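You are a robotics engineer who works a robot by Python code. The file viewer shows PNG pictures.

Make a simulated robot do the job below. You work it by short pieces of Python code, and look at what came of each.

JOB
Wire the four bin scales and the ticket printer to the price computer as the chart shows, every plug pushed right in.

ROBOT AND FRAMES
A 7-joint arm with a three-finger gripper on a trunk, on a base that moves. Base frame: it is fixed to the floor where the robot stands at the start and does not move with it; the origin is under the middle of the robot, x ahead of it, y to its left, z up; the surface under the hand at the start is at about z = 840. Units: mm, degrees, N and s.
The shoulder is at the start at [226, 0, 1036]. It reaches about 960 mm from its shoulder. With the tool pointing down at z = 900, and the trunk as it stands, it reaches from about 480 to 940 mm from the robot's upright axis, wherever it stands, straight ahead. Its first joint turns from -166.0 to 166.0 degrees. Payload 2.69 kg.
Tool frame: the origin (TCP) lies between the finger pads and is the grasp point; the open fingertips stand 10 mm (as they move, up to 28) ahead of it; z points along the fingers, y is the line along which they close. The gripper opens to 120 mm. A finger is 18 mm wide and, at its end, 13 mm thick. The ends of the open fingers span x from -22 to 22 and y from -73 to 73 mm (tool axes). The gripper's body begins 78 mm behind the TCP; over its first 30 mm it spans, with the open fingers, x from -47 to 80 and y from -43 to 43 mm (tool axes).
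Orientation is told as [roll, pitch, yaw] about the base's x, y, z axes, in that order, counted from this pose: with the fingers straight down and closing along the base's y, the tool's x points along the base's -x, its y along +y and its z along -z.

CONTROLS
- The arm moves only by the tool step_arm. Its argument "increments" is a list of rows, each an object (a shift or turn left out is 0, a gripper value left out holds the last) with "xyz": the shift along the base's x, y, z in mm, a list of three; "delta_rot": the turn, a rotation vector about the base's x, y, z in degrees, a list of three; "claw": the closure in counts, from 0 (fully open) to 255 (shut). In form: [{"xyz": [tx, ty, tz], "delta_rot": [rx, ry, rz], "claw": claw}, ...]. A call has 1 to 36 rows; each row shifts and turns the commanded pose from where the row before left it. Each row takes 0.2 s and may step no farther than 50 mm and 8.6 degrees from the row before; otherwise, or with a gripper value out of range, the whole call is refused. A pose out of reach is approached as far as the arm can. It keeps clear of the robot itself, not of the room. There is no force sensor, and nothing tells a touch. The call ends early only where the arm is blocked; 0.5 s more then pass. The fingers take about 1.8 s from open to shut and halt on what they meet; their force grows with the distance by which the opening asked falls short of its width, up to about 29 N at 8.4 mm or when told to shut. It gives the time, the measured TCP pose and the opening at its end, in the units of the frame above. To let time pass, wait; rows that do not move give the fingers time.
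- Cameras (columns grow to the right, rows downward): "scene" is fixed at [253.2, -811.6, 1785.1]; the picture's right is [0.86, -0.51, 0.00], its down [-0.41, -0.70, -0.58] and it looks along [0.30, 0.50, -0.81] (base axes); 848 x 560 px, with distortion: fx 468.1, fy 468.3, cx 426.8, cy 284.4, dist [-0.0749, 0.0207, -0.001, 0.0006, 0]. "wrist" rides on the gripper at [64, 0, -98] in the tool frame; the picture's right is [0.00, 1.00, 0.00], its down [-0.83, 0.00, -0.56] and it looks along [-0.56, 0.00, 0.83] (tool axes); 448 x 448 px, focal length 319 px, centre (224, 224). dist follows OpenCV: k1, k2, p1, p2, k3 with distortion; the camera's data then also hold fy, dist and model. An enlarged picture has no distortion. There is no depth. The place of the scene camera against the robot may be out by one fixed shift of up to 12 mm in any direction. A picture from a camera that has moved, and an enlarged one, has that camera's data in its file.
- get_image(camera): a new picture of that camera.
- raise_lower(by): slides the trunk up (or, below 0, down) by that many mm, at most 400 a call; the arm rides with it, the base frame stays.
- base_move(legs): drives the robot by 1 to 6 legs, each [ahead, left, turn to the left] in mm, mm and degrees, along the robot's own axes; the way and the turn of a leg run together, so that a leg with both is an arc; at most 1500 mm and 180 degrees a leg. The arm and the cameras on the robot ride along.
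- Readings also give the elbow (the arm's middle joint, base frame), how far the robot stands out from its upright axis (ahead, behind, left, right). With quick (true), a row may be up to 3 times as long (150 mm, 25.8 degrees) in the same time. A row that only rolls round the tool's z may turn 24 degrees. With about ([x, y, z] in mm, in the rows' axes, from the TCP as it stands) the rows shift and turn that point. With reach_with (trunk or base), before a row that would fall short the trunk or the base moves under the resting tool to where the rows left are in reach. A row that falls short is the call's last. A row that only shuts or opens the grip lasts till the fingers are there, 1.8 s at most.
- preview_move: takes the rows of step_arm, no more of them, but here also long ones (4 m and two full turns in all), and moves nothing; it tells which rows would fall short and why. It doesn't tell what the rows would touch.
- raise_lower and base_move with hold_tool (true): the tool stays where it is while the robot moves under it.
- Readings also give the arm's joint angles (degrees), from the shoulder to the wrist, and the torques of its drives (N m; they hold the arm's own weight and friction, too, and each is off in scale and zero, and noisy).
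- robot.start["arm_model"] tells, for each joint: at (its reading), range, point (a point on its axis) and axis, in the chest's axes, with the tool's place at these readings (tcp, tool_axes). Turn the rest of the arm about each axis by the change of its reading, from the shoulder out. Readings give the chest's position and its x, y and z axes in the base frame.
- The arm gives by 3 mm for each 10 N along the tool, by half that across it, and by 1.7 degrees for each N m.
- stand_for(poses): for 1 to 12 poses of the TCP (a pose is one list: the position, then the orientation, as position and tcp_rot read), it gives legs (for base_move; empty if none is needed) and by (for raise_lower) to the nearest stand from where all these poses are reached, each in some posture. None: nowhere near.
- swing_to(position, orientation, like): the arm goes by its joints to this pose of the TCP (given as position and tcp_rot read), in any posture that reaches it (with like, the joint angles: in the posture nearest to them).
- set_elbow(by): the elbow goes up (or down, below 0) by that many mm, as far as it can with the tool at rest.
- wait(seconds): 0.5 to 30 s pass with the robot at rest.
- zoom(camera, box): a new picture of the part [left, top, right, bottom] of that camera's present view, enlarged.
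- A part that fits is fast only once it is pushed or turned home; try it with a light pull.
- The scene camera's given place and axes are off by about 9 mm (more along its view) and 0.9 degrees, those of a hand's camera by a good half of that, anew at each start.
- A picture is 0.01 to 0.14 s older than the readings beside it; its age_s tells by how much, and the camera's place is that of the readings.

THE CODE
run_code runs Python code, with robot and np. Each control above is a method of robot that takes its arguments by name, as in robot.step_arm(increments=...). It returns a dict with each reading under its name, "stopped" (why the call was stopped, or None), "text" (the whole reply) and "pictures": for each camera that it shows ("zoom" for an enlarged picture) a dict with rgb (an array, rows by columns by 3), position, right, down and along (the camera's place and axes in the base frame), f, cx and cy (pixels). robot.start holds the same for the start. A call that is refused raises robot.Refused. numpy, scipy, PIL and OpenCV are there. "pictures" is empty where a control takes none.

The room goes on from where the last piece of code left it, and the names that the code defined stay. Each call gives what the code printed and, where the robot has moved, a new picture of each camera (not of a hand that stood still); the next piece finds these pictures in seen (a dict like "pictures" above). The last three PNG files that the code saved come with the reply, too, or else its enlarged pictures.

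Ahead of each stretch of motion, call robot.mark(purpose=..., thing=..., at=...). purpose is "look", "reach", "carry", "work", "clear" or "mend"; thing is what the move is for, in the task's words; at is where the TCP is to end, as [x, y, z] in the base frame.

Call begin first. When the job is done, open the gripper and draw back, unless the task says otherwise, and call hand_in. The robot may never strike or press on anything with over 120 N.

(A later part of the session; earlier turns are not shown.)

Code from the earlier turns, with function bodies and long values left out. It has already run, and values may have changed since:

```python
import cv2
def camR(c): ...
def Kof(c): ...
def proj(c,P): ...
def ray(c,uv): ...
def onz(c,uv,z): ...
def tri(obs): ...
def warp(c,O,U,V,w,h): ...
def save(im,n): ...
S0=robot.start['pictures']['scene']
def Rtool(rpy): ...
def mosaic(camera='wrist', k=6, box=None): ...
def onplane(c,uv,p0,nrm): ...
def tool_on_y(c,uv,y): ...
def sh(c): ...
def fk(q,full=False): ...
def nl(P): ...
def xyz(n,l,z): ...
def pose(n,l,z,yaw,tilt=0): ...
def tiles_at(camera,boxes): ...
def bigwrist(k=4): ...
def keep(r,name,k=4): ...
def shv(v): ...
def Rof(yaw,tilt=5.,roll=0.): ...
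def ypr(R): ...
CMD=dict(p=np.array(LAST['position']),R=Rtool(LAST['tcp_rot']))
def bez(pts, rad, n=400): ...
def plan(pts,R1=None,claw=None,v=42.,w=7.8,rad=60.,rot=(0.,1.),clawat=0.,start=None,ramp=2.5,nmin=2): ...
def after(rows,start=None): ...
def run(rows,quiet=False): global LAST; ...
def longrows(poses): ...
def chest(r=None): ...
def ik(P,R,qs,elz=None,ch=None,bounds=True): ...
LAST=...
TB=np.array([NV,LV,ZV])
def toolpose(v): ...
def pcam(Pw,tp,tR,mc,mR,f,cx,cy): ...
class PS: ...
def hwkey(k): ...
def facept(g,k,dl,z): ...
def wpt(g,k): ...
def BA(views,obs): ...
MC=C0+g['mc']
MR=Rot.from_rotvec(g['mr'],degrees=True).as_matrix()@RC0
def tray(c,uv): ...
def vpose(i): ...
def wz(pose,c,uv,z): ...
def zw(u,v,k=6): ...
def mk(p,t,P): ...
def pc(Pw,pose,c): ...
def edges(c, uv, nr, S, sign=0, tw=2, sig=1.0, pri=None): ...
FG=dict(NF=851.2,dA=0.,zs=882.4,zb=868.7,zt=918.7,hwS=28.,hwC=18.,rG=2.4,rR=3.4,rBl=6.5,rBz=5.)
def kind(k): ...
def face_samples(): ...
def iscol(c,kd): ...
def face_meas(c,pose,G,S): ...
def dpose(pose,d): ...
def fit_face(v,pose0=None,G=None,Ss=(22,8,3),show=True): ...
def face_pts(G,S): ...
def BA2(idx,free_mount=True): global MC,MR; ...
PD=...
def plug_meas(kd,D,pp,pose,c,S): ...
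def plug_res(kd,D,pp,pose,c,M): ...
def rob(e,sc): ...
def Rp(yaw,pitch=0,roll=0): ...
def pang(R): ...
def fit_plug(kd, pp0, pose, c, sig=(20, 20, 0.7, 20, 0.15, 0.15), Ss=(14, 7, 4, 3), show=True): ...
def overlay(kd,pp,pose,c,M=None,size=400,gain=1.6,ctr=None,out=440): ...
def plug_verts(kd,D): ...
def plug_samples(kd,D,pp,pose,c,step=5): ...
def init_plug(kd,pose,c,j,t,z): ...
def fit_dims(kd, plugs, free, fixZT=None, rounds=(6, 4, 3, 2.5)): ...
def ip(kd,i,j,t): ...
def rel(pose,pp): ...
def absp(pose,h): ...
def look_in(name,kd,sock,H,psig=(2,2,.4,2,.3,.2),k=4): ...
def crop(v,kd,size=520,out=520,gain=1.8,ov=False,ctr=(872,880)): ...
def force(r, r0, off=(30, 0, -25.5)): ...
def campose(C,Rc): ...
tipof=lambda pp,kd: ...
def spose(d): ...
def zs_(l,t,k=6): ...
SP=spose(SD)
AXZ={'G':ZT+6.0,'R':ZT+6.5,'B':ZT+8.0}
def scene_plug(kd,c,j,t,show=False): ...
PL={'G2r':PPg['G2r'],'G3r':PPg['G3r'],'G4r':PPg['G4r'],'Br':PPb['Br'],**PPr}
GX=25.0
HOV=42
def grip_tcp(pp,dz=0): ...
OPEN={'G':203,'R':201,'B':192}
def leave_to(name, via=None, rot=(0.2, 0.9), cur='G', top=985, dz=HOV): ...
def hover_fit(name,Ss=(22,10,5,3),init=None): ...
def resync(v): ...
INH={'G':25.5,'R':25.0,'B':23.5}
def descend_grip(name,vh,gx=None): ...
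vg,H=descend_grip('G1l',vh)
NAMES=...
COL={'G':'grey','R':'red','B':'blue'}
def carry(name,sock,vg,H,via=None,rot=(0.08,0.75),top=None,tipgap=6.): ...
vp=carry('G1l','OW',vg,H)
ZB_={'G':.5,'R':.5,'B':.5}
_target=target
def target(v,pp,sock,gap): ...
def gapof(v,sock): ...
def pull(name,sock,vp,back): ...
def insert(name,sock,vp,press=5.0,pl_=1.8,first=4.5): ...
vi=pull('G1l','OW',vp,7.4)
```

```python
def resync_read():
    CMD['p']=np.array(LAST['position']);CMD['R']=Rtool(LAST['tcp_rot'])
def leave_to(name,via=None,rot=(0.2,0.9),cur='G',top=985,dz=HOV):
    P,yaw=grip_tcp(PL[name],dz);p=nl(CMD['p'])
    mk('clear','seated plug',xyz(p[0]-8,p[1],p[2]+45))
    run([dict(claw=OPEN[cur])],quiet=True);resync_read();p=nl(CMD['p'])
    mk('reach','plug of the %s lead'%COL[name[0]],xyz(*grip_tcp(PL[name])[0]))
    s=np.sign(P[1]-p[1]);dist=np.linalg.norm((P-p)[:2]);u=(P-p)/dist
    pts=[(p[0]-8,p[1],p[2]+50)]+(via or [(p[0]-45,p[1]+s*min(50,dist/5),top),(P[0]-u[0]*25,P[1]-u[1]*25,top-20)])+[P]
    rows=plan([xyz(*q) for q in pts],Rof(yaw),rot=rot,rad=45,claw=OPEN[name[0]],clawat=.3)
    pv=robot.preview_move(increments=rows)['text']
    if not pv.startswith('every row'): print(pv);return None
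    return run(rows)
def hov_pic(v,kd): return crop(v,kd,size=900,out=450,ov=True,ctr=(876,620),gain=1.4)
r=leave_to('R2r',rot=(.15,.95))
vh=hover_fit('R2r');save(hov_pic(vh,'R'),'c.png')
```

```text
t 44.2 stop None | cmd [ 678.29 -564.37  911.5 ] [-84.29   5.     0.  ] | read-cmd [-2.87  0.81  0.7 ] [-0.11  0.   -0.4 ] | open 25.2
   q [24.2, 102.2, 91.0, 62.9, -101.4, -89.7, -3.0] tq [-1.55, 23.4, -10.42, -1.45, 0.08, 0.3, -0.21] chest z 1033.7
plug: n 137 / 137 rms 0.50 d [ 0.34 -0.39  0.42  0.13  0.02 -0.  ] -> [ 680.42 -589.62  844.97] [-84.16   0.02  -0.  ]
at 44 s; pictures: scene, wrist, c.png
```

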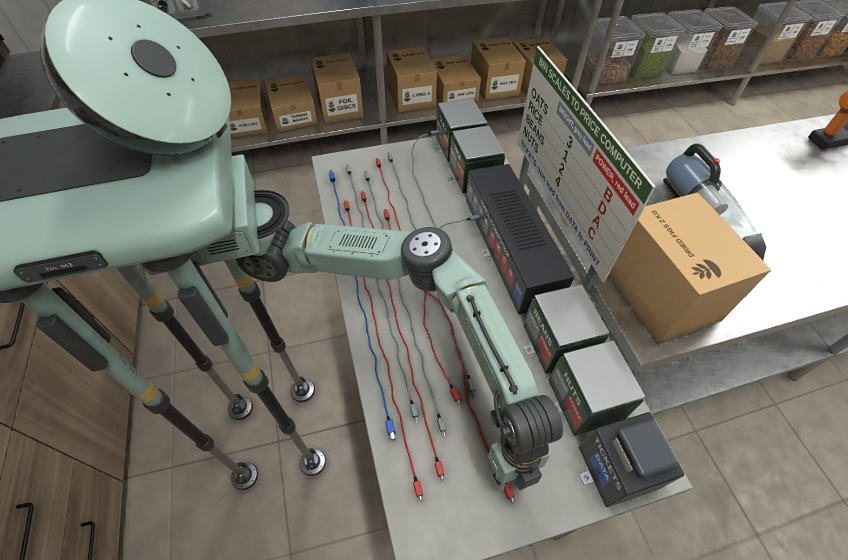

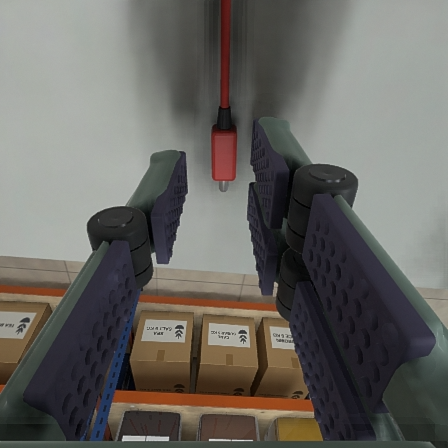

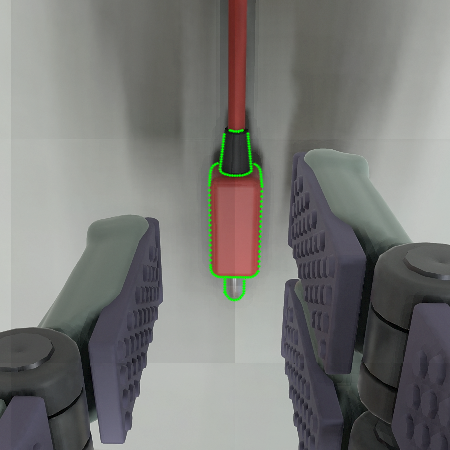

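```python
def grip_ok(name,vg):
    e=vg['pp'][0]-vg['pose'][0];kd=name[0]
    ok=abs(vg['r']['opening']-PD[kd]['W'])<1.5 and 24.2<np.linalg.norm(e[:2])<26.5 and abs(-e[2]-INH[kd])<1.2
    if not ok: print('GRIP NOT AS PLANNED')
    return ok
def pre_pic(v,kd): return crop(v,kd,ov=True,size=700,out=450,ctr=(872,900))
vg,H=descend_grip('R2r',vh)
if grip_ok('R2r',vg):
    vp=carry('R2r','D',vg,H,tipgap=8);save(np.hstack([crop(vg,'R',ov=True,out=450,ctr=(872,770)),pre_pic(vp,'R')]),'c.png')
else: save(crop(vg,'R',ov=True,out=450,ctr=(872,770)),'c.png')
```

```text
t 46.4 stop None | cmd [ 677.88 -564.75  869.97] [-84.16   5.     0.  ] | read-cmd [ 0.91 -0.61 -0.67] [-0.24  0.1   0.4 ] | open 13.2
   q [23.8, 98.6, 92.1, 64.5, -98.1, -86.7, -3.9] tq [-0.95, 22.88, -10.55, -1.55, -0.11, 0.28, -0.14] chest z 1033.6
plug: n 138 / 158 rms 0.49 d [-0.64  0.12  0.69 -0.05  0.01 -0.01] -> [ 680.75 -589.39  845.12] [-84.21   0.01  -0.01]
  nose ahead 24.36, side 0.12, below 24.31
t 50.7 stop None | cmd [ 808.5  -122.02  907.3 ] [-0.08  5.08  0.31] | read-cmd [ 0.22 -1.09  0.4 ] [ 0.28 -0.28 -0.01] | open 13.2
   q [-40.3, 104.3, 85.5, 104.8, -100.4, -88.8, -65.3] tq [-1.08, 17.49, -11.56, -2.62, 0.03, 0.1, -0.09] chest z 1038.8
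face: n 128 / 131 rms 0.35 pose [ 808.06 -122.67  907.47] [0.18 4.9  0.27] vs reading [0.66 0.32 0.11] [-0.09  0.09 -0.01]
plug: n 132 / 156 rms 0.76 d [-0.   -0.3  -0.16 -0.61 -0.62 -0.04] -> [ 832.34 -122.73  882.93] [-0.36 -0.79 -0.09]
  nose-socket [-17.81  -0.86  -0.06] tip-socket [-8.51 -0.92 -0.19]
at 51 s; pictures: scene, wrist, c.png
```

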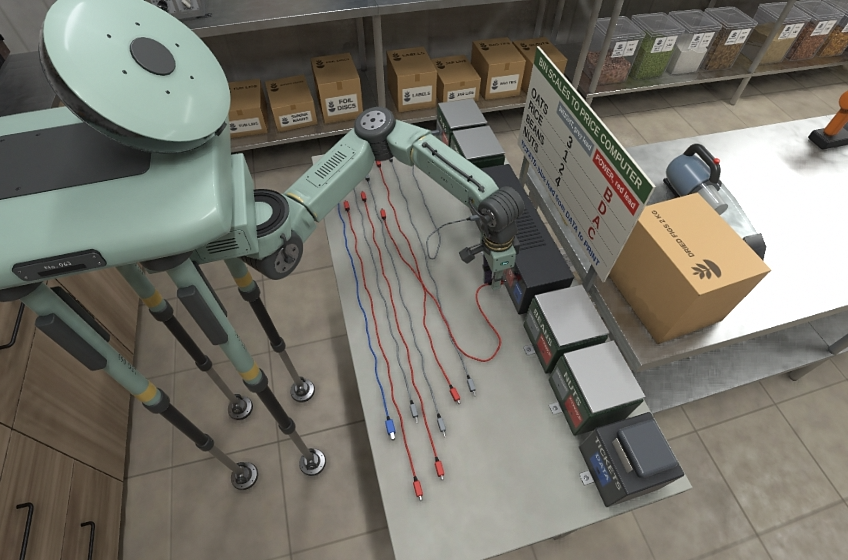

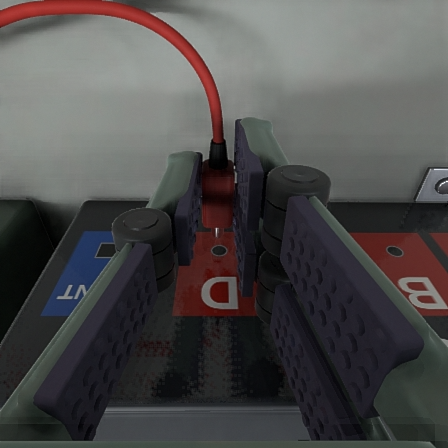

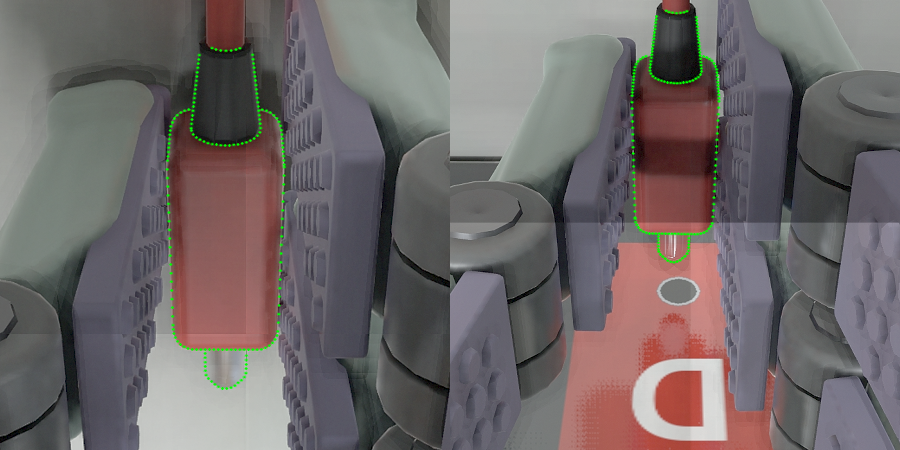

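```python
def quietfit(f):
    import io,contextlib
    def g_(*a,**k):
        b=io.StringIO()
        with contextlib.redirect_stdout(b): out=f(*a,**k)
        for line in b.getvalue().splitlines():
            if not line.startswith(('face:','plug:','   q')): print(line)
            elif line.startswith('face:') and int(line.split()[2])<30: print('FEW',line)
            elif line.startswith('plug:') and int(line.split()[2])<90: print('FEW',line)
        return out
    return g_
vi=insert('R2r','D',vp,pl_=2.2);save(crop(vi,'R',out=400),'c.png')
```

```text
face: n 118 / 118 rms 0.39 pose [ 818.71 -121.88  908.28] [0.23 5.31 0.15] vs reading [ 0.06  0.38 -0.7 ] [-0.    0.07 -0.02]
plug: n 143 / 153 rms 0.82 d [-0.04  0.01 -0.1   0.03 -0.39 -0.01] -> [ 843.12 -121.96  883.81] [-0.29 -0.77 -0.21]
  nose-socket [-7.03 -0.09  0.83] tip-socket [ 2.27 -0.14  0.7 ]
ENTER depth 2.9 F [ 5.44 -0.82 -0.49]
face: n 133 / 134 rms 0.39 pose [ 825.41 -121.96  908.44] [0.24 4.86 0.26] vs reading [1.08 0.07 0.28] [ 0.03 -0.03 -0.05]
plug: n 125 / 145 rms 0.67 d [-0.03  0.05 -0.1   0.07 -0.38 -0.04] -> [ 849.63 -121.95  883.78] [-0.22 -1.22 -0.13]
  nose-socket [-0.52 -0.08  0.79] tip-socket [ 8.78 -0.12  0.59]
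HOME gap -0.04 F [18.12 -2.14 -3.36]
face: n 134 / 135 rms 0.37 pose [ 825.05 -121.89  908.01] [0.28 5.7  0.1 ] vs reading [0.81 0.09 0.4 ] [ 0.09 -0.14  0.06]
plug: n 127 / 147 rms 0.70 d [-0.04  0.04 -0.11  0.07 -0.38 -0.03] -> [ 849.63 -121.95  883.71] [-0.2  -0.38 -0.28]
  nose-socket [-0.52 -0.07  0.72] tip-socket [ 8.78 -0.1   0.66]
PULL gap 0.01 F [-5.43  0.54  0.77]
at 54 s; pictures: scene, wrist, c.png
```

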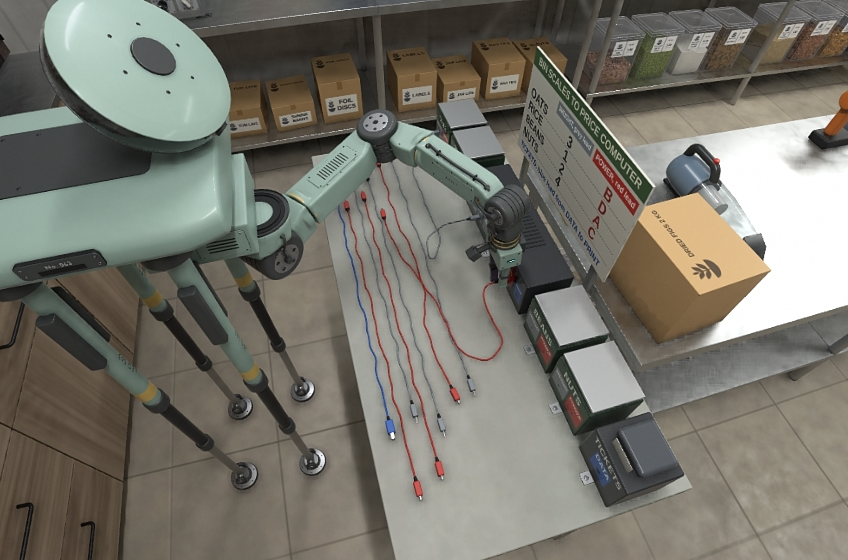

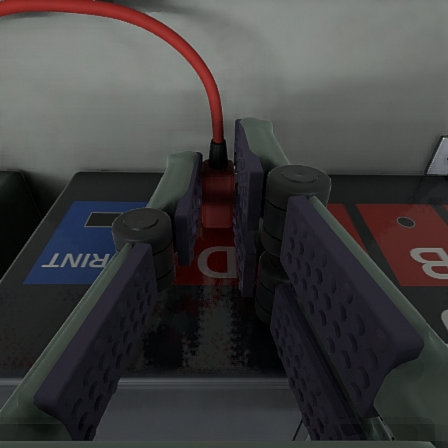

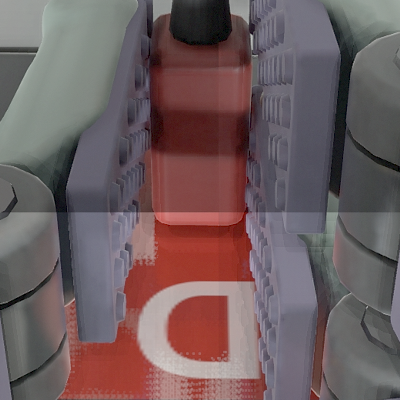

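```python
def search_plug(kd,p0,pose,c,R=30,Y=40,st=.7):
    im=cv2.GaussianBlur(c['rgb'].astype(np.float32),(0,0),1.2);gx=cv2.Sobel(im,cv2.CV_32F,1,0)/8;gy=cv2.Sobel(im,cv2.CV_32F,0,1)/8;H_,W_=im.shape[:2]
    y0=pang(p0[1])[0];ctr=p0[0]-14*p0[1][:,0];ctr[2]=AXZ[kd];u0=pc(ctr,pose,c)[0]
    J=np.c_[pc(ctr+[1,0,0],pose,c)[0]-u0,pc(ctr+[0,1,0],pose,c)[0]-u0];gr=np.arange(-R,R+.1,st);D=np.array(np.meshgrid(gr,gr)).reshape(2,-1).T;sh_=D@J.T;best=(-1,)
    gray=im.mean(2)
    for y in y0+np.arange(-Y,Y+1,4.):
        pp=(ctr+14*Rp(y)[:,0],Rp(y));A=plug_samples(kd,PD[kd],pp,pose,c);A=A[::max(1,len(A)//50)]
        U=np.rint(A[None,:,4:6]+sh_[:,None,:]).astype(int);x=np.clip(U[...,0],0,W_-1);yy=np.clip(U[...,1],0,H_-1)
        gn=np.linalg.norm(gx[yy,x]*A[None,:,6,None]+gy[yy,x]*A[None,:,7,None],axis=2);sc=np.minimum(gn,12).mean(1)
        ur=np.rint(pc(pp[0]-(PD[kd]['L']+6)*pp[1][:,0],pose,c)[0]+sh_).astype(int);ub=np.rint(pc(ctr+[0,0,6],pose,c)[0]+sh_).astype(int)
        cb=im[np.clip(ub[:,1],0,H_-1),np.clip(ub[:,0],0,W_-1)]
        sc=sc+3*(im[np.clip(ur[:,1],0,H_-1),np.clip(ur[:,0],0,W_-1)].max(1)<70)+3*{'R':cb[:,0]>1.8*cb[:,1],'B':cb[:,2]>1.6*cb[:,0],'G':cb[:,2]>1.06*cb[:,0]}[kd]
        i=sc.argmax()
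        if sc[i]>best[0]: best=(sc[i],(pp[0]+np.r_[D[i],0],pp[1]))
    return best
def relocate(name,R=30,Y=40):
    kd=name[0];p0=PL[name];u=pc(p0[0]-14*p0[1][:,0],SP,dict(S0))[0]
    X=((p0[0]-14*p0[1][:,0]-SP[0])@SP[1]-MC)@MR.T;u=proj(dict(S0,position=np.zeros(3),right=[1,0,0],down=[0,1,0],along=[0,0,1]),X)[0]
    c=zs_(min(max(u[0]-70,0),706),min(max(u[1]-47,0),465));sc,pp=search_plug(kd,p0,SP,c,R,Y)
    pp,M=fit_plug(kd,pp,SP,c,sig=(3,3,.05,5,.05,.05),Ss=(5,3,2.5),show=False);e=plug_res(kd,PD[kd],pp,SP,c,M)
    print('relocate',name,'score %.1f'%sc,'inl',(abs(e)<1.2).sum(),'/',len(e),pp[0],'yaw %.1f'%pang(pp[1])[0],'moved',pp[0]-p0[0])
    return pp,sc,overlay(kd,pp,SP,c,size=260,gain=1.1,out=300)
pp,sc,imr=relocate('R2l')
if sc>13:
    PL['R2l']=pp;r=leave_to('R2l',cur='R');vh=hover_fit('R2l');save(np.hstack([cv2.resize(imr,(450,450)),hov_pic(vh,'R')]),'c.png')
else: save(imr,'c.png')
```

```text
relocate R2l score 17.7 inl 40 / 40 [605.97 223.6  844.55] yaw 87.8 moved [-8.76  5.28  0.  ]
t 58.8 stop None | cmd [605.   198.62 911.5 ] [87.78  5.    0.  ] | read-cmd [-1.22  0.72  0.3 ] [ 0.32 -0.2   0.2 ] | open 25.1
   q [-102.4, 104.7, 77.0, 131.4, -105.4, -92.2, -118.7] tq [-0.56, 12.54, -10.11, -3.19, -0.01, -0.04, -0.15] chest z 1037.4
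plug: n 146 / 146 rms 0.46 d [-1.26 -0.54  0.79 -0.15  0.03  0.01] -> [606.46 222.32 845.34] [87.63  0.03  0.01]
at 59 s; pictures: scene, wrist, c.png
```

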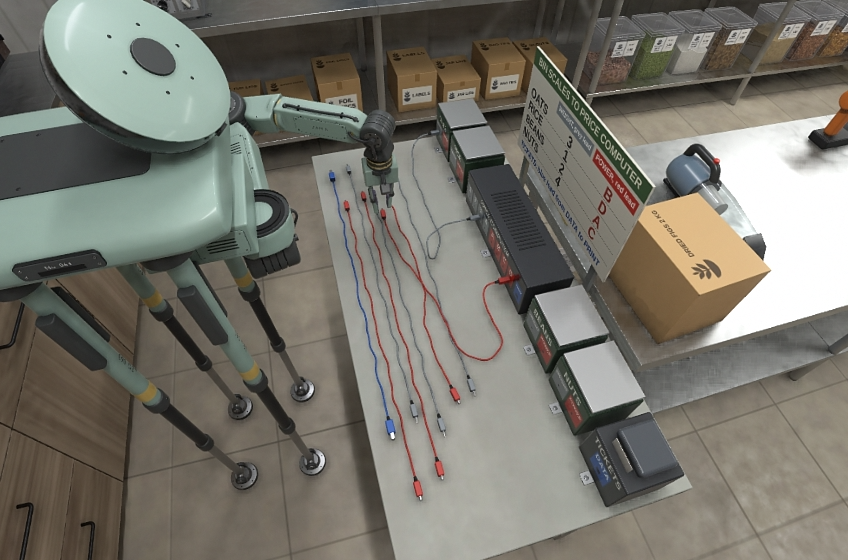

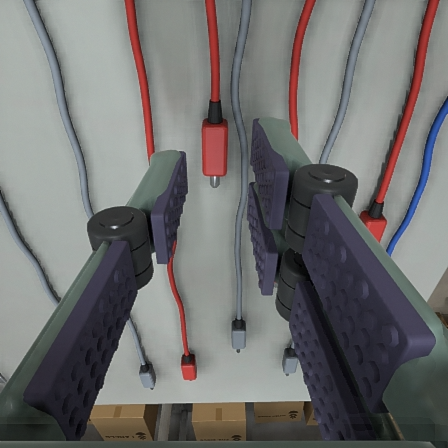

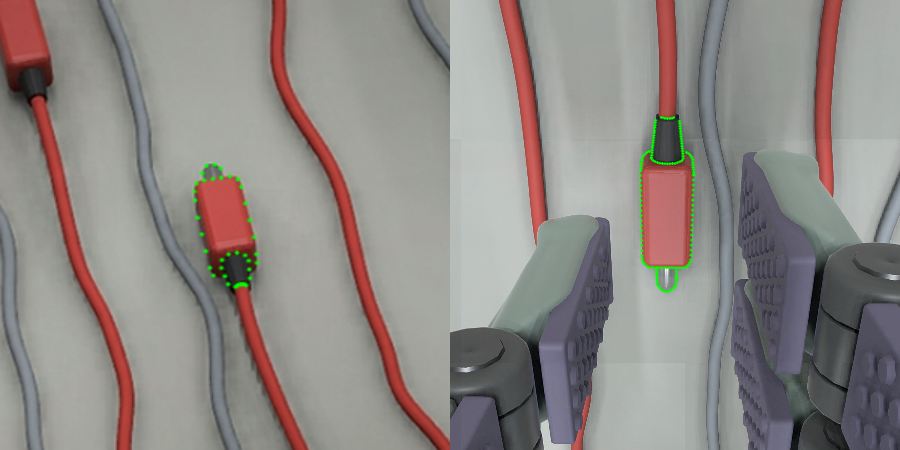

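```python
def descend_grip(name,vh,gx=None,up=0.):
    kd=name[0];resync(vh);pp=vh['pp'];yaw=pang(pp[1])[0];d=np.array([np.cos(np.radians(yaw)),np.sin(np.radians(yaw)),0]);gx=gx or GX
    P=pp[0]-gx*d;P[2]=(pp[0][2]+AXZ[kd])/2+INH[kd]+up
    rows=plan([xyz(P[0],P[1],P[2]+20),xyz(*P)],Rof(yaw),v=16,rad=15,rot=(0,.5))+[dict(xyz=[0,0,0]),dict(claw=255)]
    r=run(rows);v=keep(r,'grip'+name);v['pose']=toolpose(v);v['up']=up
    p0=(v['pose'][0]+gx*d-np.array([0,0,INH[kd]+up]),Rp(yaw))
    v['pp'],M=fit_plug(kd,p0,v['pose'],v['cam'],sig=(3,3,.7,3,.1,.1),Ss=(12,6,3,2.5));e=v['pp'][0]-v['pose'][0]
    print('  nose ahead %.2f, side %.2f, below %.2f (by reading %.2f)'%(e@d,np.cross(d,e)[2],-e[2],v['pose'][0][2]-AXZ[kd]));return v,rel(v['pose'],v['pp'])
def grip_ok(name,vg):
    e=vg['pp'][0]-vg['pose'][0];kd=name[0]
    ok=abs(vg['r']['opening']-PD[kd]['W'])<1.5 and 23.7<np.linalg.norm(e[:2])<26.5 and abs(-e[2]-INH[kd]-vg['up'])<1.5
    if not ok: print('GRIP NOT AS PLANNED')
    return ok
def grip_carry(name,sock,vh,up=0.,gx=None,**k):
    global vg,H,vp
    kd=name[0];vg,H=descend_grip(name,vh,up=up,gx=gx);a=crop(vg,kd,ov=True,out=400,ctr=(872,770));save(a,'c.png')
    if grip_ok(name,vg):
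        vp=carry(name,sock,vg,H,**k)
        if vp: save(np.hstack([a,crop(vp,kd,ov=True,size=700,out=400,ctr=(872,900))]),'c.png')
grip_carry('R2l','RP',vh,up=2.4,tipgap=8)
```

```text
t 60.8 stop None | cmd [605.43 197.34 872.34] [87.63  5.    0.  ] | read-cmd [ 1.1  -0.59 -0.54] [ 0.07 -0.3   0.2 ] | open 13.1
   q [-101.6, 102.9, 82.8, 133.1, -100.2, -89.0, -119.8] tq [-1.08, 12.79, -9.78, -2.32, 0.0, 0.05, -0.14] chest z 1036.4
plug: n 159 / 162 rms 0.55 d [-0.25  0.11  0.41  0.17 -0.   -0.01] -> [606.35 222.19 844.61] [87.8  -0.   -0.01]
  nose ahead 24.75, side 0.11, below 26.99 (by reading 27.05)
t 64.6 stop None | cmd [807.73 272.04 909.97] [0.   4.72 0.15] | read-cmd [-0.56 -0.32  0.43] [-0.1   0.38 -0.15] | open 13.1
   q [-76.5, 95.3, 79.7, 90.6, -94.1, -95.2, -14.6] tq [-1.36, 19.54, -11.92, -0.33, 0.02, 0.16, -0.2] chest z 1038.1
face: n 102 / 105 rms 0.39 pose [806.35 272.16 910.19] [-0.09  5.1   0.13] vs reading [ 0.07  0.41 -0.18] [-0.03  0.04  0.17]
plug: n 151 / 157 rms 0.60 d [ 0.07 -0.07  0.03  0.02  0.17  0.05] -> [831.36 272.09 883.39] [-0.07  0.55  0.03]
  nose-socket [-18.42   0.01   0.41] tip-socket [-9.12 -0.01  0.49]
at 65 s; pictures: scene, wrist, c.png
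```

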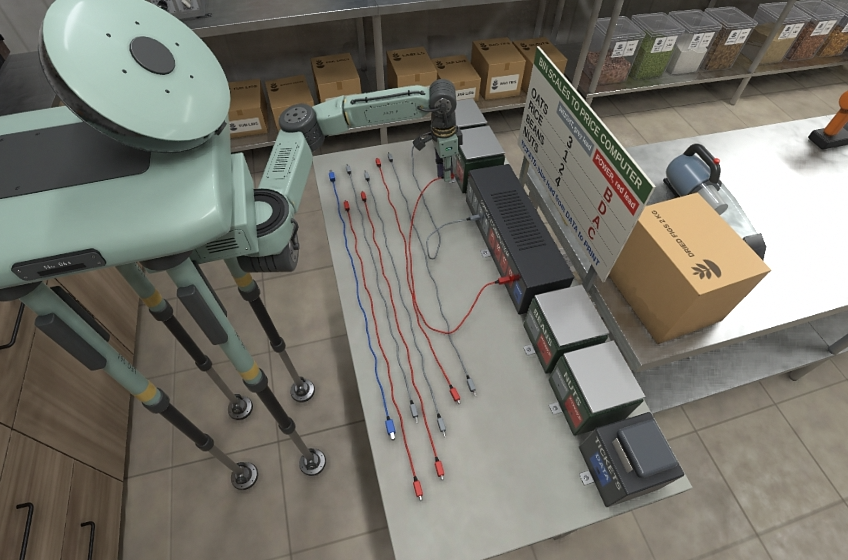

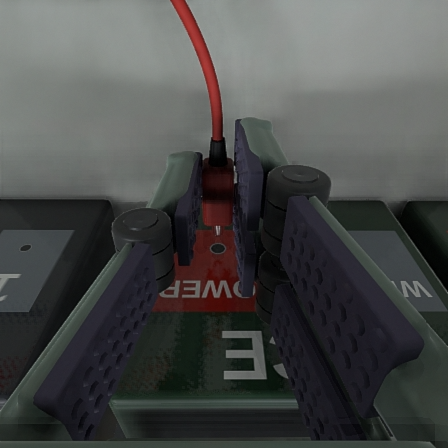

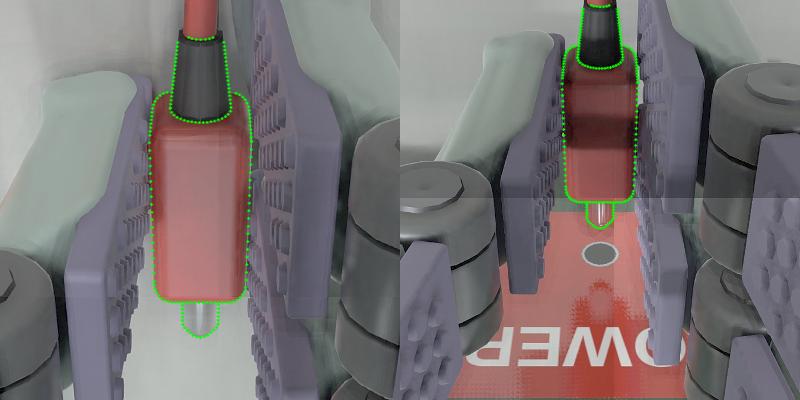

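```python
DONE={'s3':'G1r','OW':'G1l','D':'R2r'}
def finish(name,sock,nxt=None,lk={},R=30,**k):
    global vi,vh
    kd=name[0];vi=quietfit(insert)(name,sock,vp,pl_=2.2,**k);a=crop(vi,kd,out=300);save(a,'c.png')
    if not(vi['name'].startswith('pull') and gapof(vi,sock)<.4): print('CHECK');return
    DONE[sock]=name
    if nxt:
        pp,sc,imr=relocate(nxt,R);save(np.hstack([a,imr]),'c.png')
        if sc<13: print('NOT FOUND');return
        PL[nxt]=pp
        if leave_to(nxt,cur=kd,**lk):
            vh=hover_fit(nxt);save(np.hstack([np.vstack([cv2.resize(a,(225,225)),cv2.resize(imr,(225,225))]),hov_pic(vh,nxt[0])]),'c.png')
finish('R2l','RP','G2l')
```

```text
nose-socket [-5.9  -0.17  0.32] tip-socket [ 3.4  -0.16  0.29]
ENTER depth 3.6 F [ 7.16 -1.03 -0.91]
  nose-socket [-0.07 -0.1   0.3 ] tip-socket [ 9.23 -0.12  0.17]
HOME gap -0.15 F [18.2   2.49 -0.89]
  nose-socket [-0.07 -0.11  0.28] tip-socket [ 9.23 -0.14  0.26]
PULL gap -0.13 F [ 2.04 -0.51 -0.18]
relocate G2l score 16.8 inl 35 / 36 [679.51 462.2  844.05] yaw 90.1 moved [0.12 0.25 0.  ]
t 72.6 stop None | cmd [679.57 437.2  911.5 ] [90.14  5.    0.  ] | read-cmd [-0.82 -1.09 -2.7 ] [ 0.06  0.1  -0.5 ] | open 25.1
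   q [-94.5, 100.1, 84.6, 87.7, -94.9, -94.7, -83.9] tq [-0.74, 20.13, -11.23, -1.55, 0.11, 0.01, -0.13] chest z 1033.7
plug: n 144 / 147 rms 0.50 d [-2.48  0.15  0.74 -0.09  0.02  0.  ] -> [679.37 459.72 844.79] [90.05  0.02  0.  ]
at 73 s; pictures: scene, wrist, c.png
```

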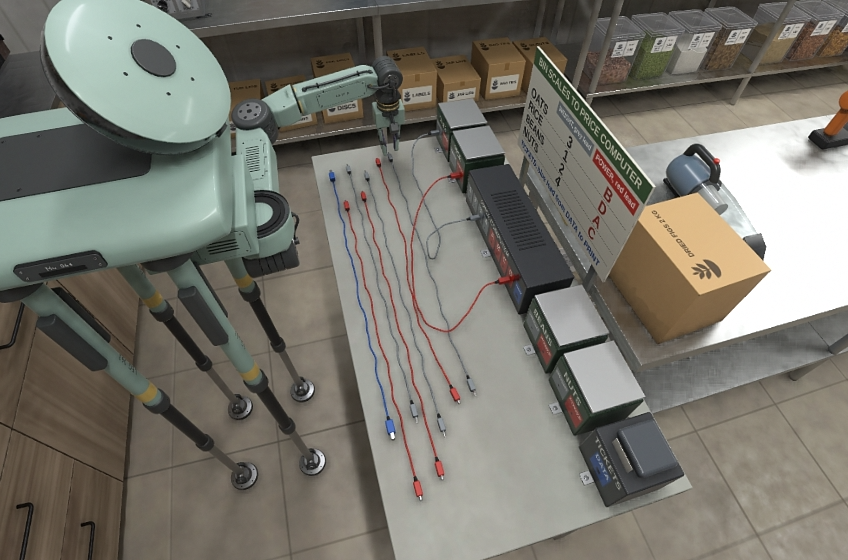

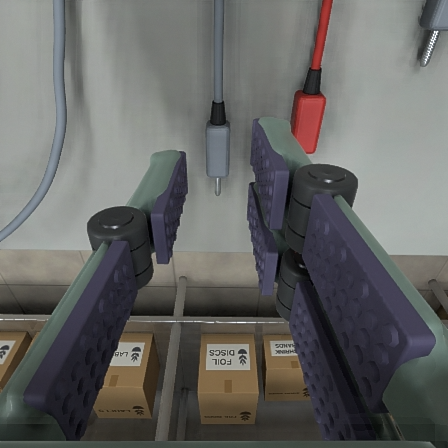

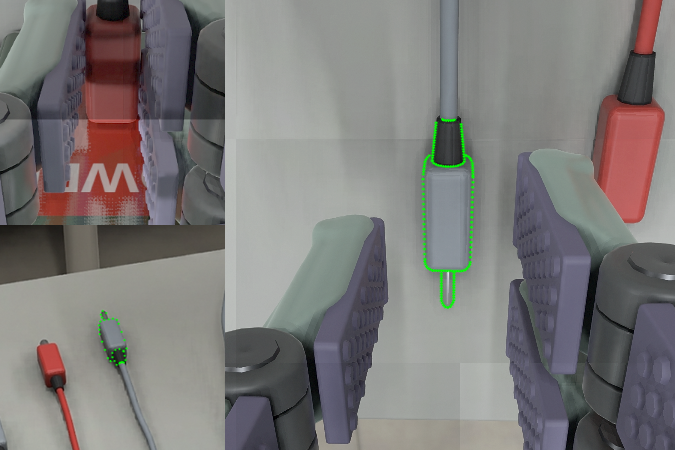

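```python
OPEN.update(G=202,R=202)
def pull(name,sock,vp,back):
    kd=name[0];r=run(plan([CMD['p']+xyz(-back,0,0)],v=4,ramp=1),True);F=force(r,vp['r'])
    if F[0]>-1.5: r=run(plan([CMD['p']+xyz(-min(2,(F[0]+4)/3.5),0,0)],v=4,nmin=1,ramp=1),True);F=force(r,vp['r'])
    vc=look_in('pull'+sock,kd,sock,rel(vp['pose'],vp['pp']),psig=(2,2,.12,2,.3,.2),)
    print('PULL gap %.2f'%gapof(vc,sock),'F',F);return vc
grip_carry('G2l','RW',vh)
```

```text
t 74.5 stop None | cmd [679.39 434.72 869.92] [90.05  5.    0.  ] | read-cmd [ 1.78 -0.35  0.88] [-0.45 -0.4   0.1 ] | open 12.4
   q [-94.2, 96.9, 86.7, 88.7, -92.1, -93.1, -84.2] tq [-0.87, 19.75, -11.68, -0.94, 0.06, 0.11, -0.12] chest z 1033.7
plug: n 160 / 171 rms 0.63 d [ 0.24 -0.31 -1.35 -0.86 -0.06 -0.02] -> [681.05 459.37 844.1 ] [89.19 -0.06 -0.02]
  nose ahead 25.24, side -0.31, below 26.85 (by reading 26.90)
t 78.2 stop None | cmd [804.78 336.06 909.81] [0.56 4.69 0.15] | read-cmd [-1.68  0.04  1.59] [0.04 0.21 0.25] | open 11.9
   q [-77.9, 96.7, 81.6, 82.1, -94.7, -94.4, -5.6] tq [-0.24, 20.54, -11.15, -0.93, 0.14, 0.38, -0.17] chest z 1038.1
face: n 96 / 98 rms 0.32 pose [803.19 335.97 910.64] [0.6  4.69 0.31] vs reading [ 0.24 -0.49 -0.31] [-0.08 -0.18 -0.02]
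plug: n 164 / 171 rms 0.64 d [-0.    0.08 -0.    0.38 -0.19  0.04] -> [828.46 336.23 883.81] [ 0.44 -0.19  0.19]
  nose-socket [-21.26   0.09   0.83] tip-socket [-7.59  0.19  0.78]
at 78 s; pictures: scene, wrist, c.png
```

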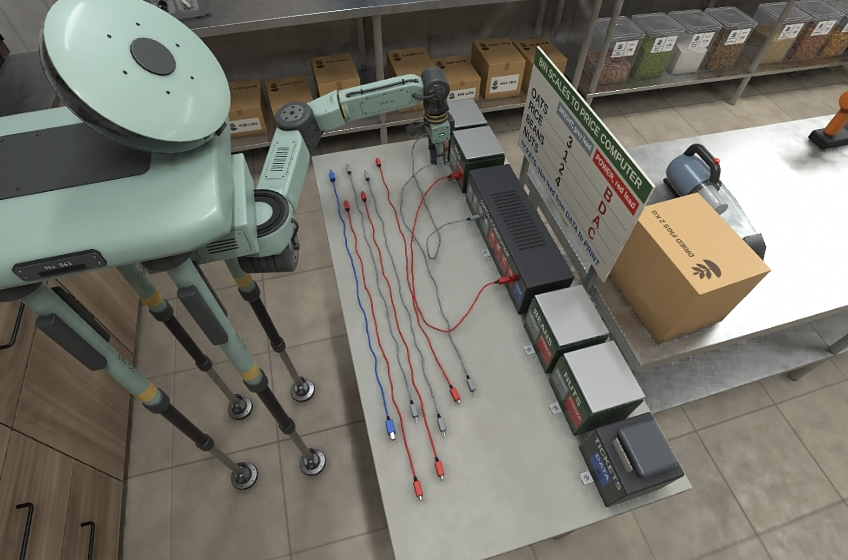

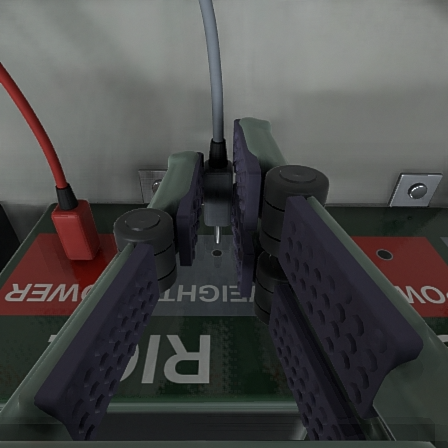

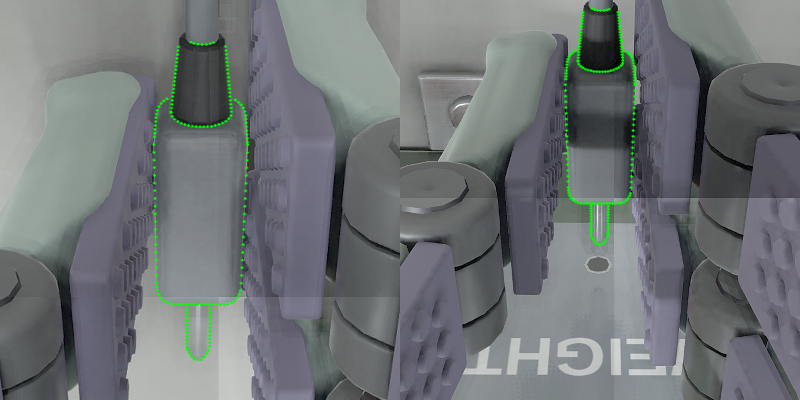

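```python
def setbias(kd):
    ZB_[kd]=float(np.clip(.2+.6*((vg['pose'][0][2]-AXZ[kd])-(vp['pose'][0][2]-vp['pp'][0][2])),-.2,.9))
_finish=finish
def finish(name,*a,**k): setbias(name[0]);return _finish(name,*a,**k)
finish('G2l','RW','G2r',lk=dict(rot=(.15,.95)))
```

```text
nose-socket [-10.28   0.07   0.38] tip-socket [3.39 0.02 0.33]
ENTER depth 3.7 F [3.01 1.24 0.62]
  nose-socket [-0.32  0.04  0.42] tip-socket [13.35 -0.07  0.2 ]
HOME gap 0.02 F [15.26  3.37  0.22]
  nose-socket [-0.35  0.03  0.29] tip-socket [13.32 -0.03  0.31]
PULL gap 0.14 F [-3.33  0.84  1.  ]
relocate G2r score 15.8 inl 36 / 42 [ 680.16 -359.36  844.05] yaw -88.9 moved [-0.12  0.3  -0.23]
t 86.9 stop None | cmd [ 679.7  -334.36  911.5 ] [-88.94   5.     0.  ] | read-cmd [ 0.11  1.16 -0.8 ] [ 0.04  0.1  -0.3 ] | open 25.1
   q [-15.2, 102.3, 82.9, 107.1, -103.7, -88.0, -4.1] tq [-1.42, 15.99, -11.76, -1.82, 0.02, 0.37, -0.15] chest z 1037.4
plug: n 141 / 145 rms 0.52 d [ 0.21 -0.03 -0.17  1.23  0.01 -0.01] -> [ 680.13 -359.57  843.88] [-87.71   0.01  -0.01]
at 87 s; pictures: scene, wrist, c.png
```

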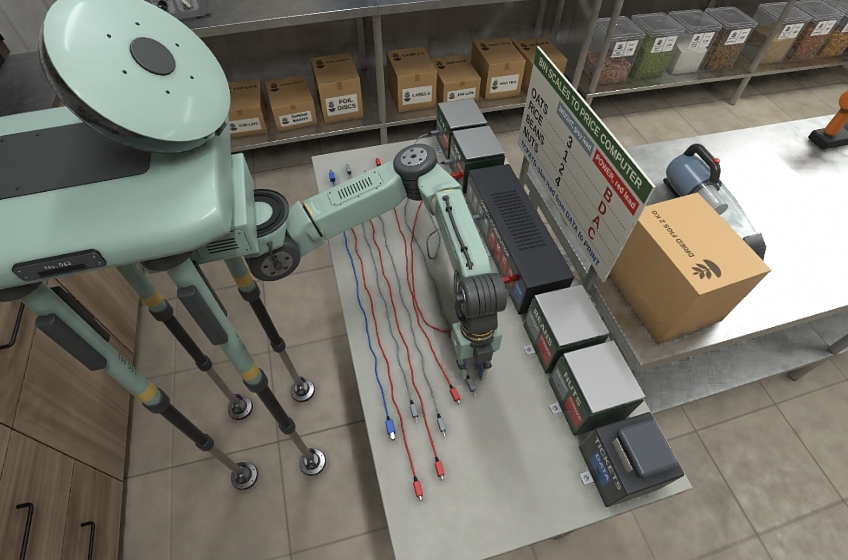

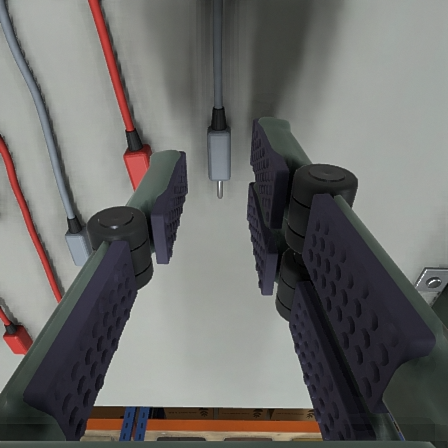

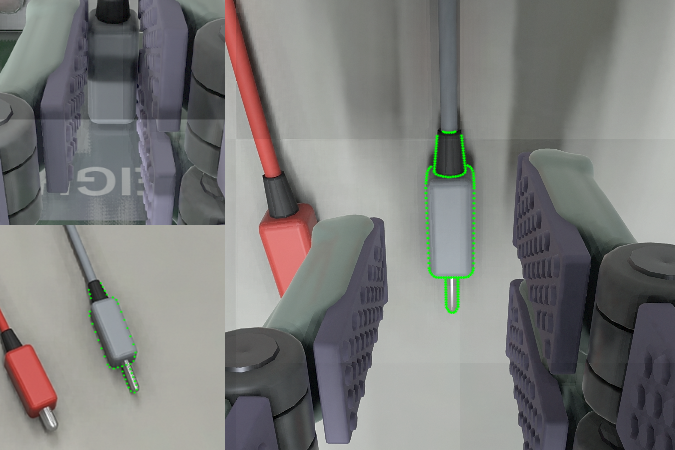

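```python
grip_carry('G2r','s1',vh)
```

```text
t 89.1 stop None | cmd [ 679.14 -334.59  869.47] [-87.71   5.     0.  ] | read-cmd [ 0.55 -1.33  1.63] [-0.29 -0.2   0.3 ] | open 12.1
   q [-14.8, 99.3, 86.5, 108.9, -99.1, -85.5, -6.4] tq [-0.82, 16.72, -11.78, -1.77, 0.0, 0.21, -0.19] chest z 1037.4
plug: n 147 / 166 rms 0.63 d [ 0.05 -0.05 -0.76 -0.39 -0.02 -0.02] -> [ 680.19 -360.34  844.26] [-88.11  -0.02  -0.02]
  nose ahead 25.05, side -0.05, below 26.26 (by reading 26.47)
t 93.5 stop None | cmd [805.14 180.02 909.24] [0.24 4.77 0.31] | read-cmd [ 0.08 -1.35 -1.34] [-0.04  0.13  0.09] | open 0.0
   q [-73.4, 100.7, 83.5, 100.7, -99.1, -90.1, -28.6] tq [-1.65, 17.92, -12.01, -1.38, 0.13, 0.31, -0.23] chest z 1037.4
face: n 92 / 109 rms 0.34 pose [804.39 180.01 907.67] [0.43 4.81 0.34] vs reading [ 0.15  1.22 -0.75] [ 0.04 -0.04 -0.03]
plug: n 38 / 44 rms 0.61 d [-0.09  0.08 -0.01 -0.59  0.02  0.03] -> [829.38 180.31 881.42] [-0.41  0.06  0.06]
  nose-socket [-20.48   0.16  -1.56] tip-socket [-6.81  0.07 -1.55]
at 93 s; pictures: scene, wrist, c.png
```

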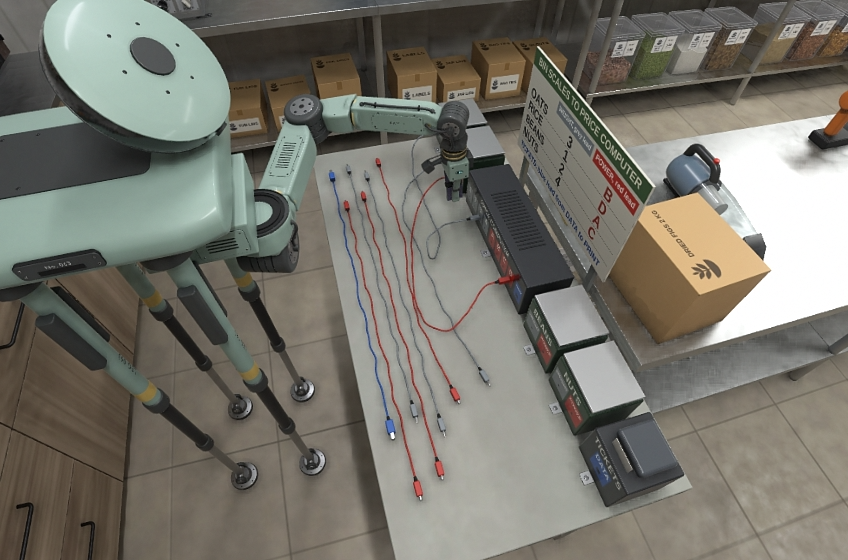

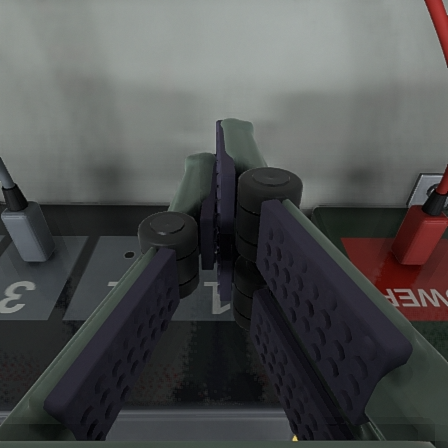

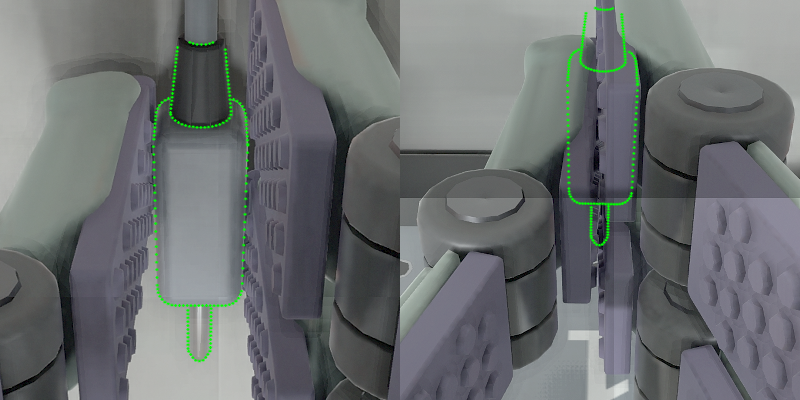

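```python
pp,sc,imr=relocate('G2r',R=50,Y=50)
c=robot.zoom(camera='scene',box=[385,230,545,400])['pictures']['zoom']
save(np.hstack([cv2.resize(imr,(400,400)),cv2.resize(c['rgb'],(600,400))]),'c.png')
```

```text
relocate G2r score 15.8 inl 30 / 39 [ 716.62 -346.92  844.05] yaw -81.3 moved [36.46 12.43 -0.  ]
at 93 s; pictures: c.png
```

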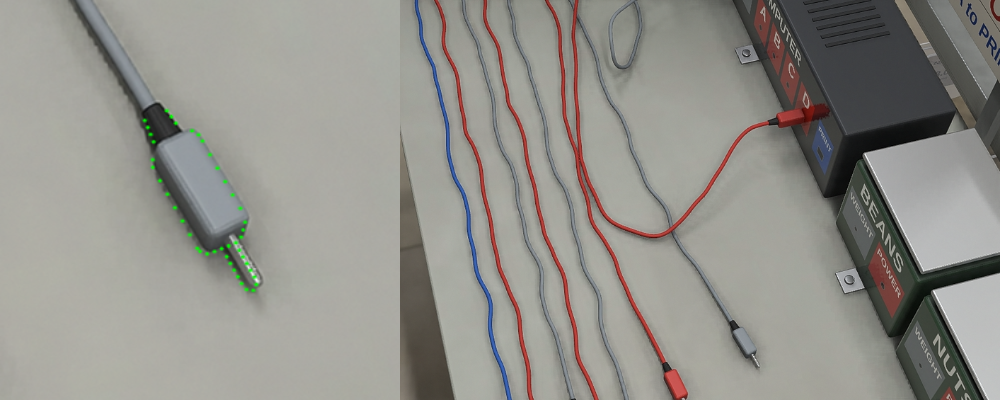

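```python
PL['G2r']=(pp[0]+[1,0,0],pp[1]);GX=24.6;INH.update(G=24.9,R=24.5,B=23.2)
resync_read();p=nl(CMD['p']);P,yaw=grip_tcp(PL['G2r'],HOV)
mk('mend','dropped plug of the grey lead',xyz(*grip_tcp(PL['G2r'])[0]))
rows=plan([xyz(p[0]-12,p[1],p[2]+50),xyz(765,130,980),xyz(P[0]+3,P[1]+25,965),xyz(*P)],Rof(yaw),rot=(.2,.9),rad=45,claw=202,clawat=.1)
pv=robot.preview_move(increments=rows)['text'];print(pv)
if pv.startswith('every'):
    run(rows);vh=hover_fit('G2r');save(hov_pic(vh,'G'),'c.png')
```

```text
every row is in reach
t 97.4 stop None | cmd [ 713.91 -322.6   911.5 ] [-81.34   5.     0.  ] | read-cmd [ 0.76  4.65 -0.8 ] [ 0.24 -0.2  -0.4 ] | open 24.7
   q [-16.9, 102.2, 83.7, 103.6, -103.2, -88.2, -6.6] tq [-1.32, 16.68, -11.49, -2.21, 0.07, 0.37, -0.27] chest z 1037.5
plug: n 131 / 135 rms 0.41 d [-0.73  0.41 -0.07  2.27 -0.02 -0.01] -> [ 717.92 -346.14  843.98] [-79.07  -0.02  -0.01]
at 97 s; pictures: scene, wrist, c.png
```

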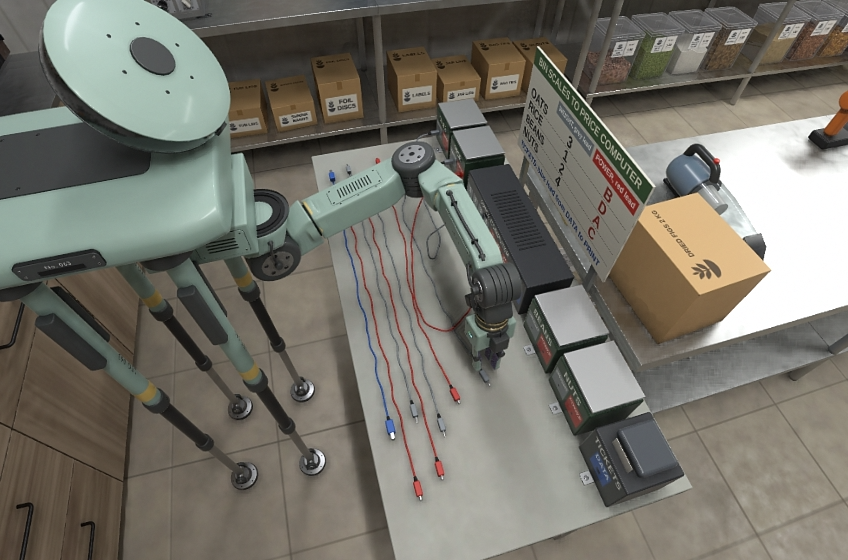

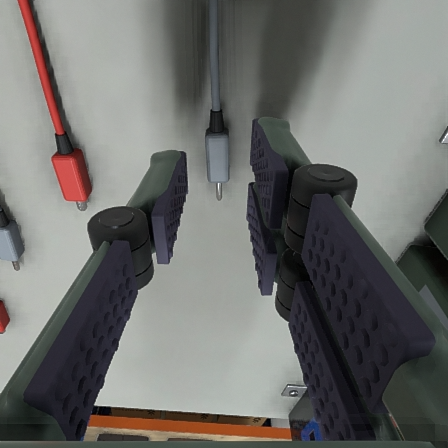

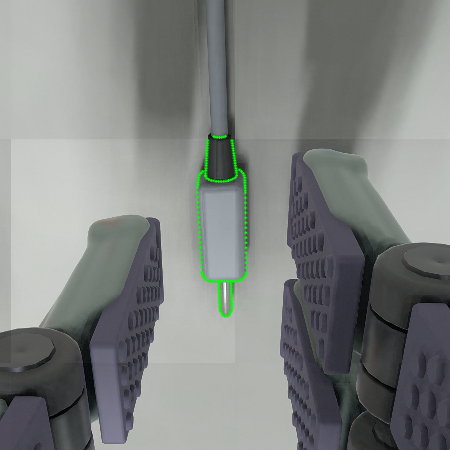

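```python
vg,H=descend_grip('G2r',vh);a=crop(vg,'G',ov=True,out=400,ctr=(872,770));save(a,'c.png')
if grip_ok('G2r',vg):
    resync(vg);p=nl(CMD['p']);mk('carry','grey lead plug to the socket 1 of the price computer',xyz(825,180,908))
    r=run(plan([xyz(p[0],p[1],p[2]+35),xyz(750,-255,945)],Rof(-62),v=22,rot=(.2,1)));print(force(r,vg['r']))
    v=keep(r,'lift',2);v['pose']=toolpose(v)
    c=zw(218,192,4);pp,M=fit_plug('G',absp(v['pose'],H),v['pose'],c,sig=(2,2,.5,3,2,.5),Ss=(8,4,2.5))
    save(np.hstack([a,overlay('G',pp,v['pose'],c,size=448,out=400,ctr=(224,224))]),'c.png')
```

```text
t 99.5 stop None | cmd [ 713.26 -321.99  868.91] [-79.07   5.     0.  ] | read-cmd [ 0.4  -2.33  0.79] [-0.43  0.2   0.1 ] | open 11.9
   q [-16.5, 99.7, 87.6, 105.3, -99.1, -84.6, -9.5] tq [-0.66, 17.28, -11.81, -1.93, 0.04, 0.29, -0.17] chest z 1039.0
plug: n 103 / 118 rms 0.71 d [-0.38 -0.22  0.21 -0.42  0.    0.  ] -> [ 716.85 -347.78  845.41] [-79.5   0.    0. ]
  nose ahead 24.22, side -0.22, below 24.69 (by reading 26.04)
t 101.4 stop None | cmd [ 750. -255.  945.] [-62.   5.   0.] | read-cmd [ 0.25  0.45 -0.4 ] [0.2 0.2 0.1] | open 11.9
   q [-26.2, 105.8, 81.1, 104.1, -105.9, -89.5, -17.9] tq [-0.39, 16.72, -11.39, -2.93, -0.06, 0.09, -0.2] chest z 1038.6
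[-0.06  0.54 -0.44]
plug: n 102 / 120 rms 0.49 d [-0.59 -0.04 -0.78 -0.01 -3.   -0.08] -> [ 760.73 -275.48  919.57] [-61.78  -2.92  -0.1 ]
at 101 s; pictures: scene, wrist, c.png
```

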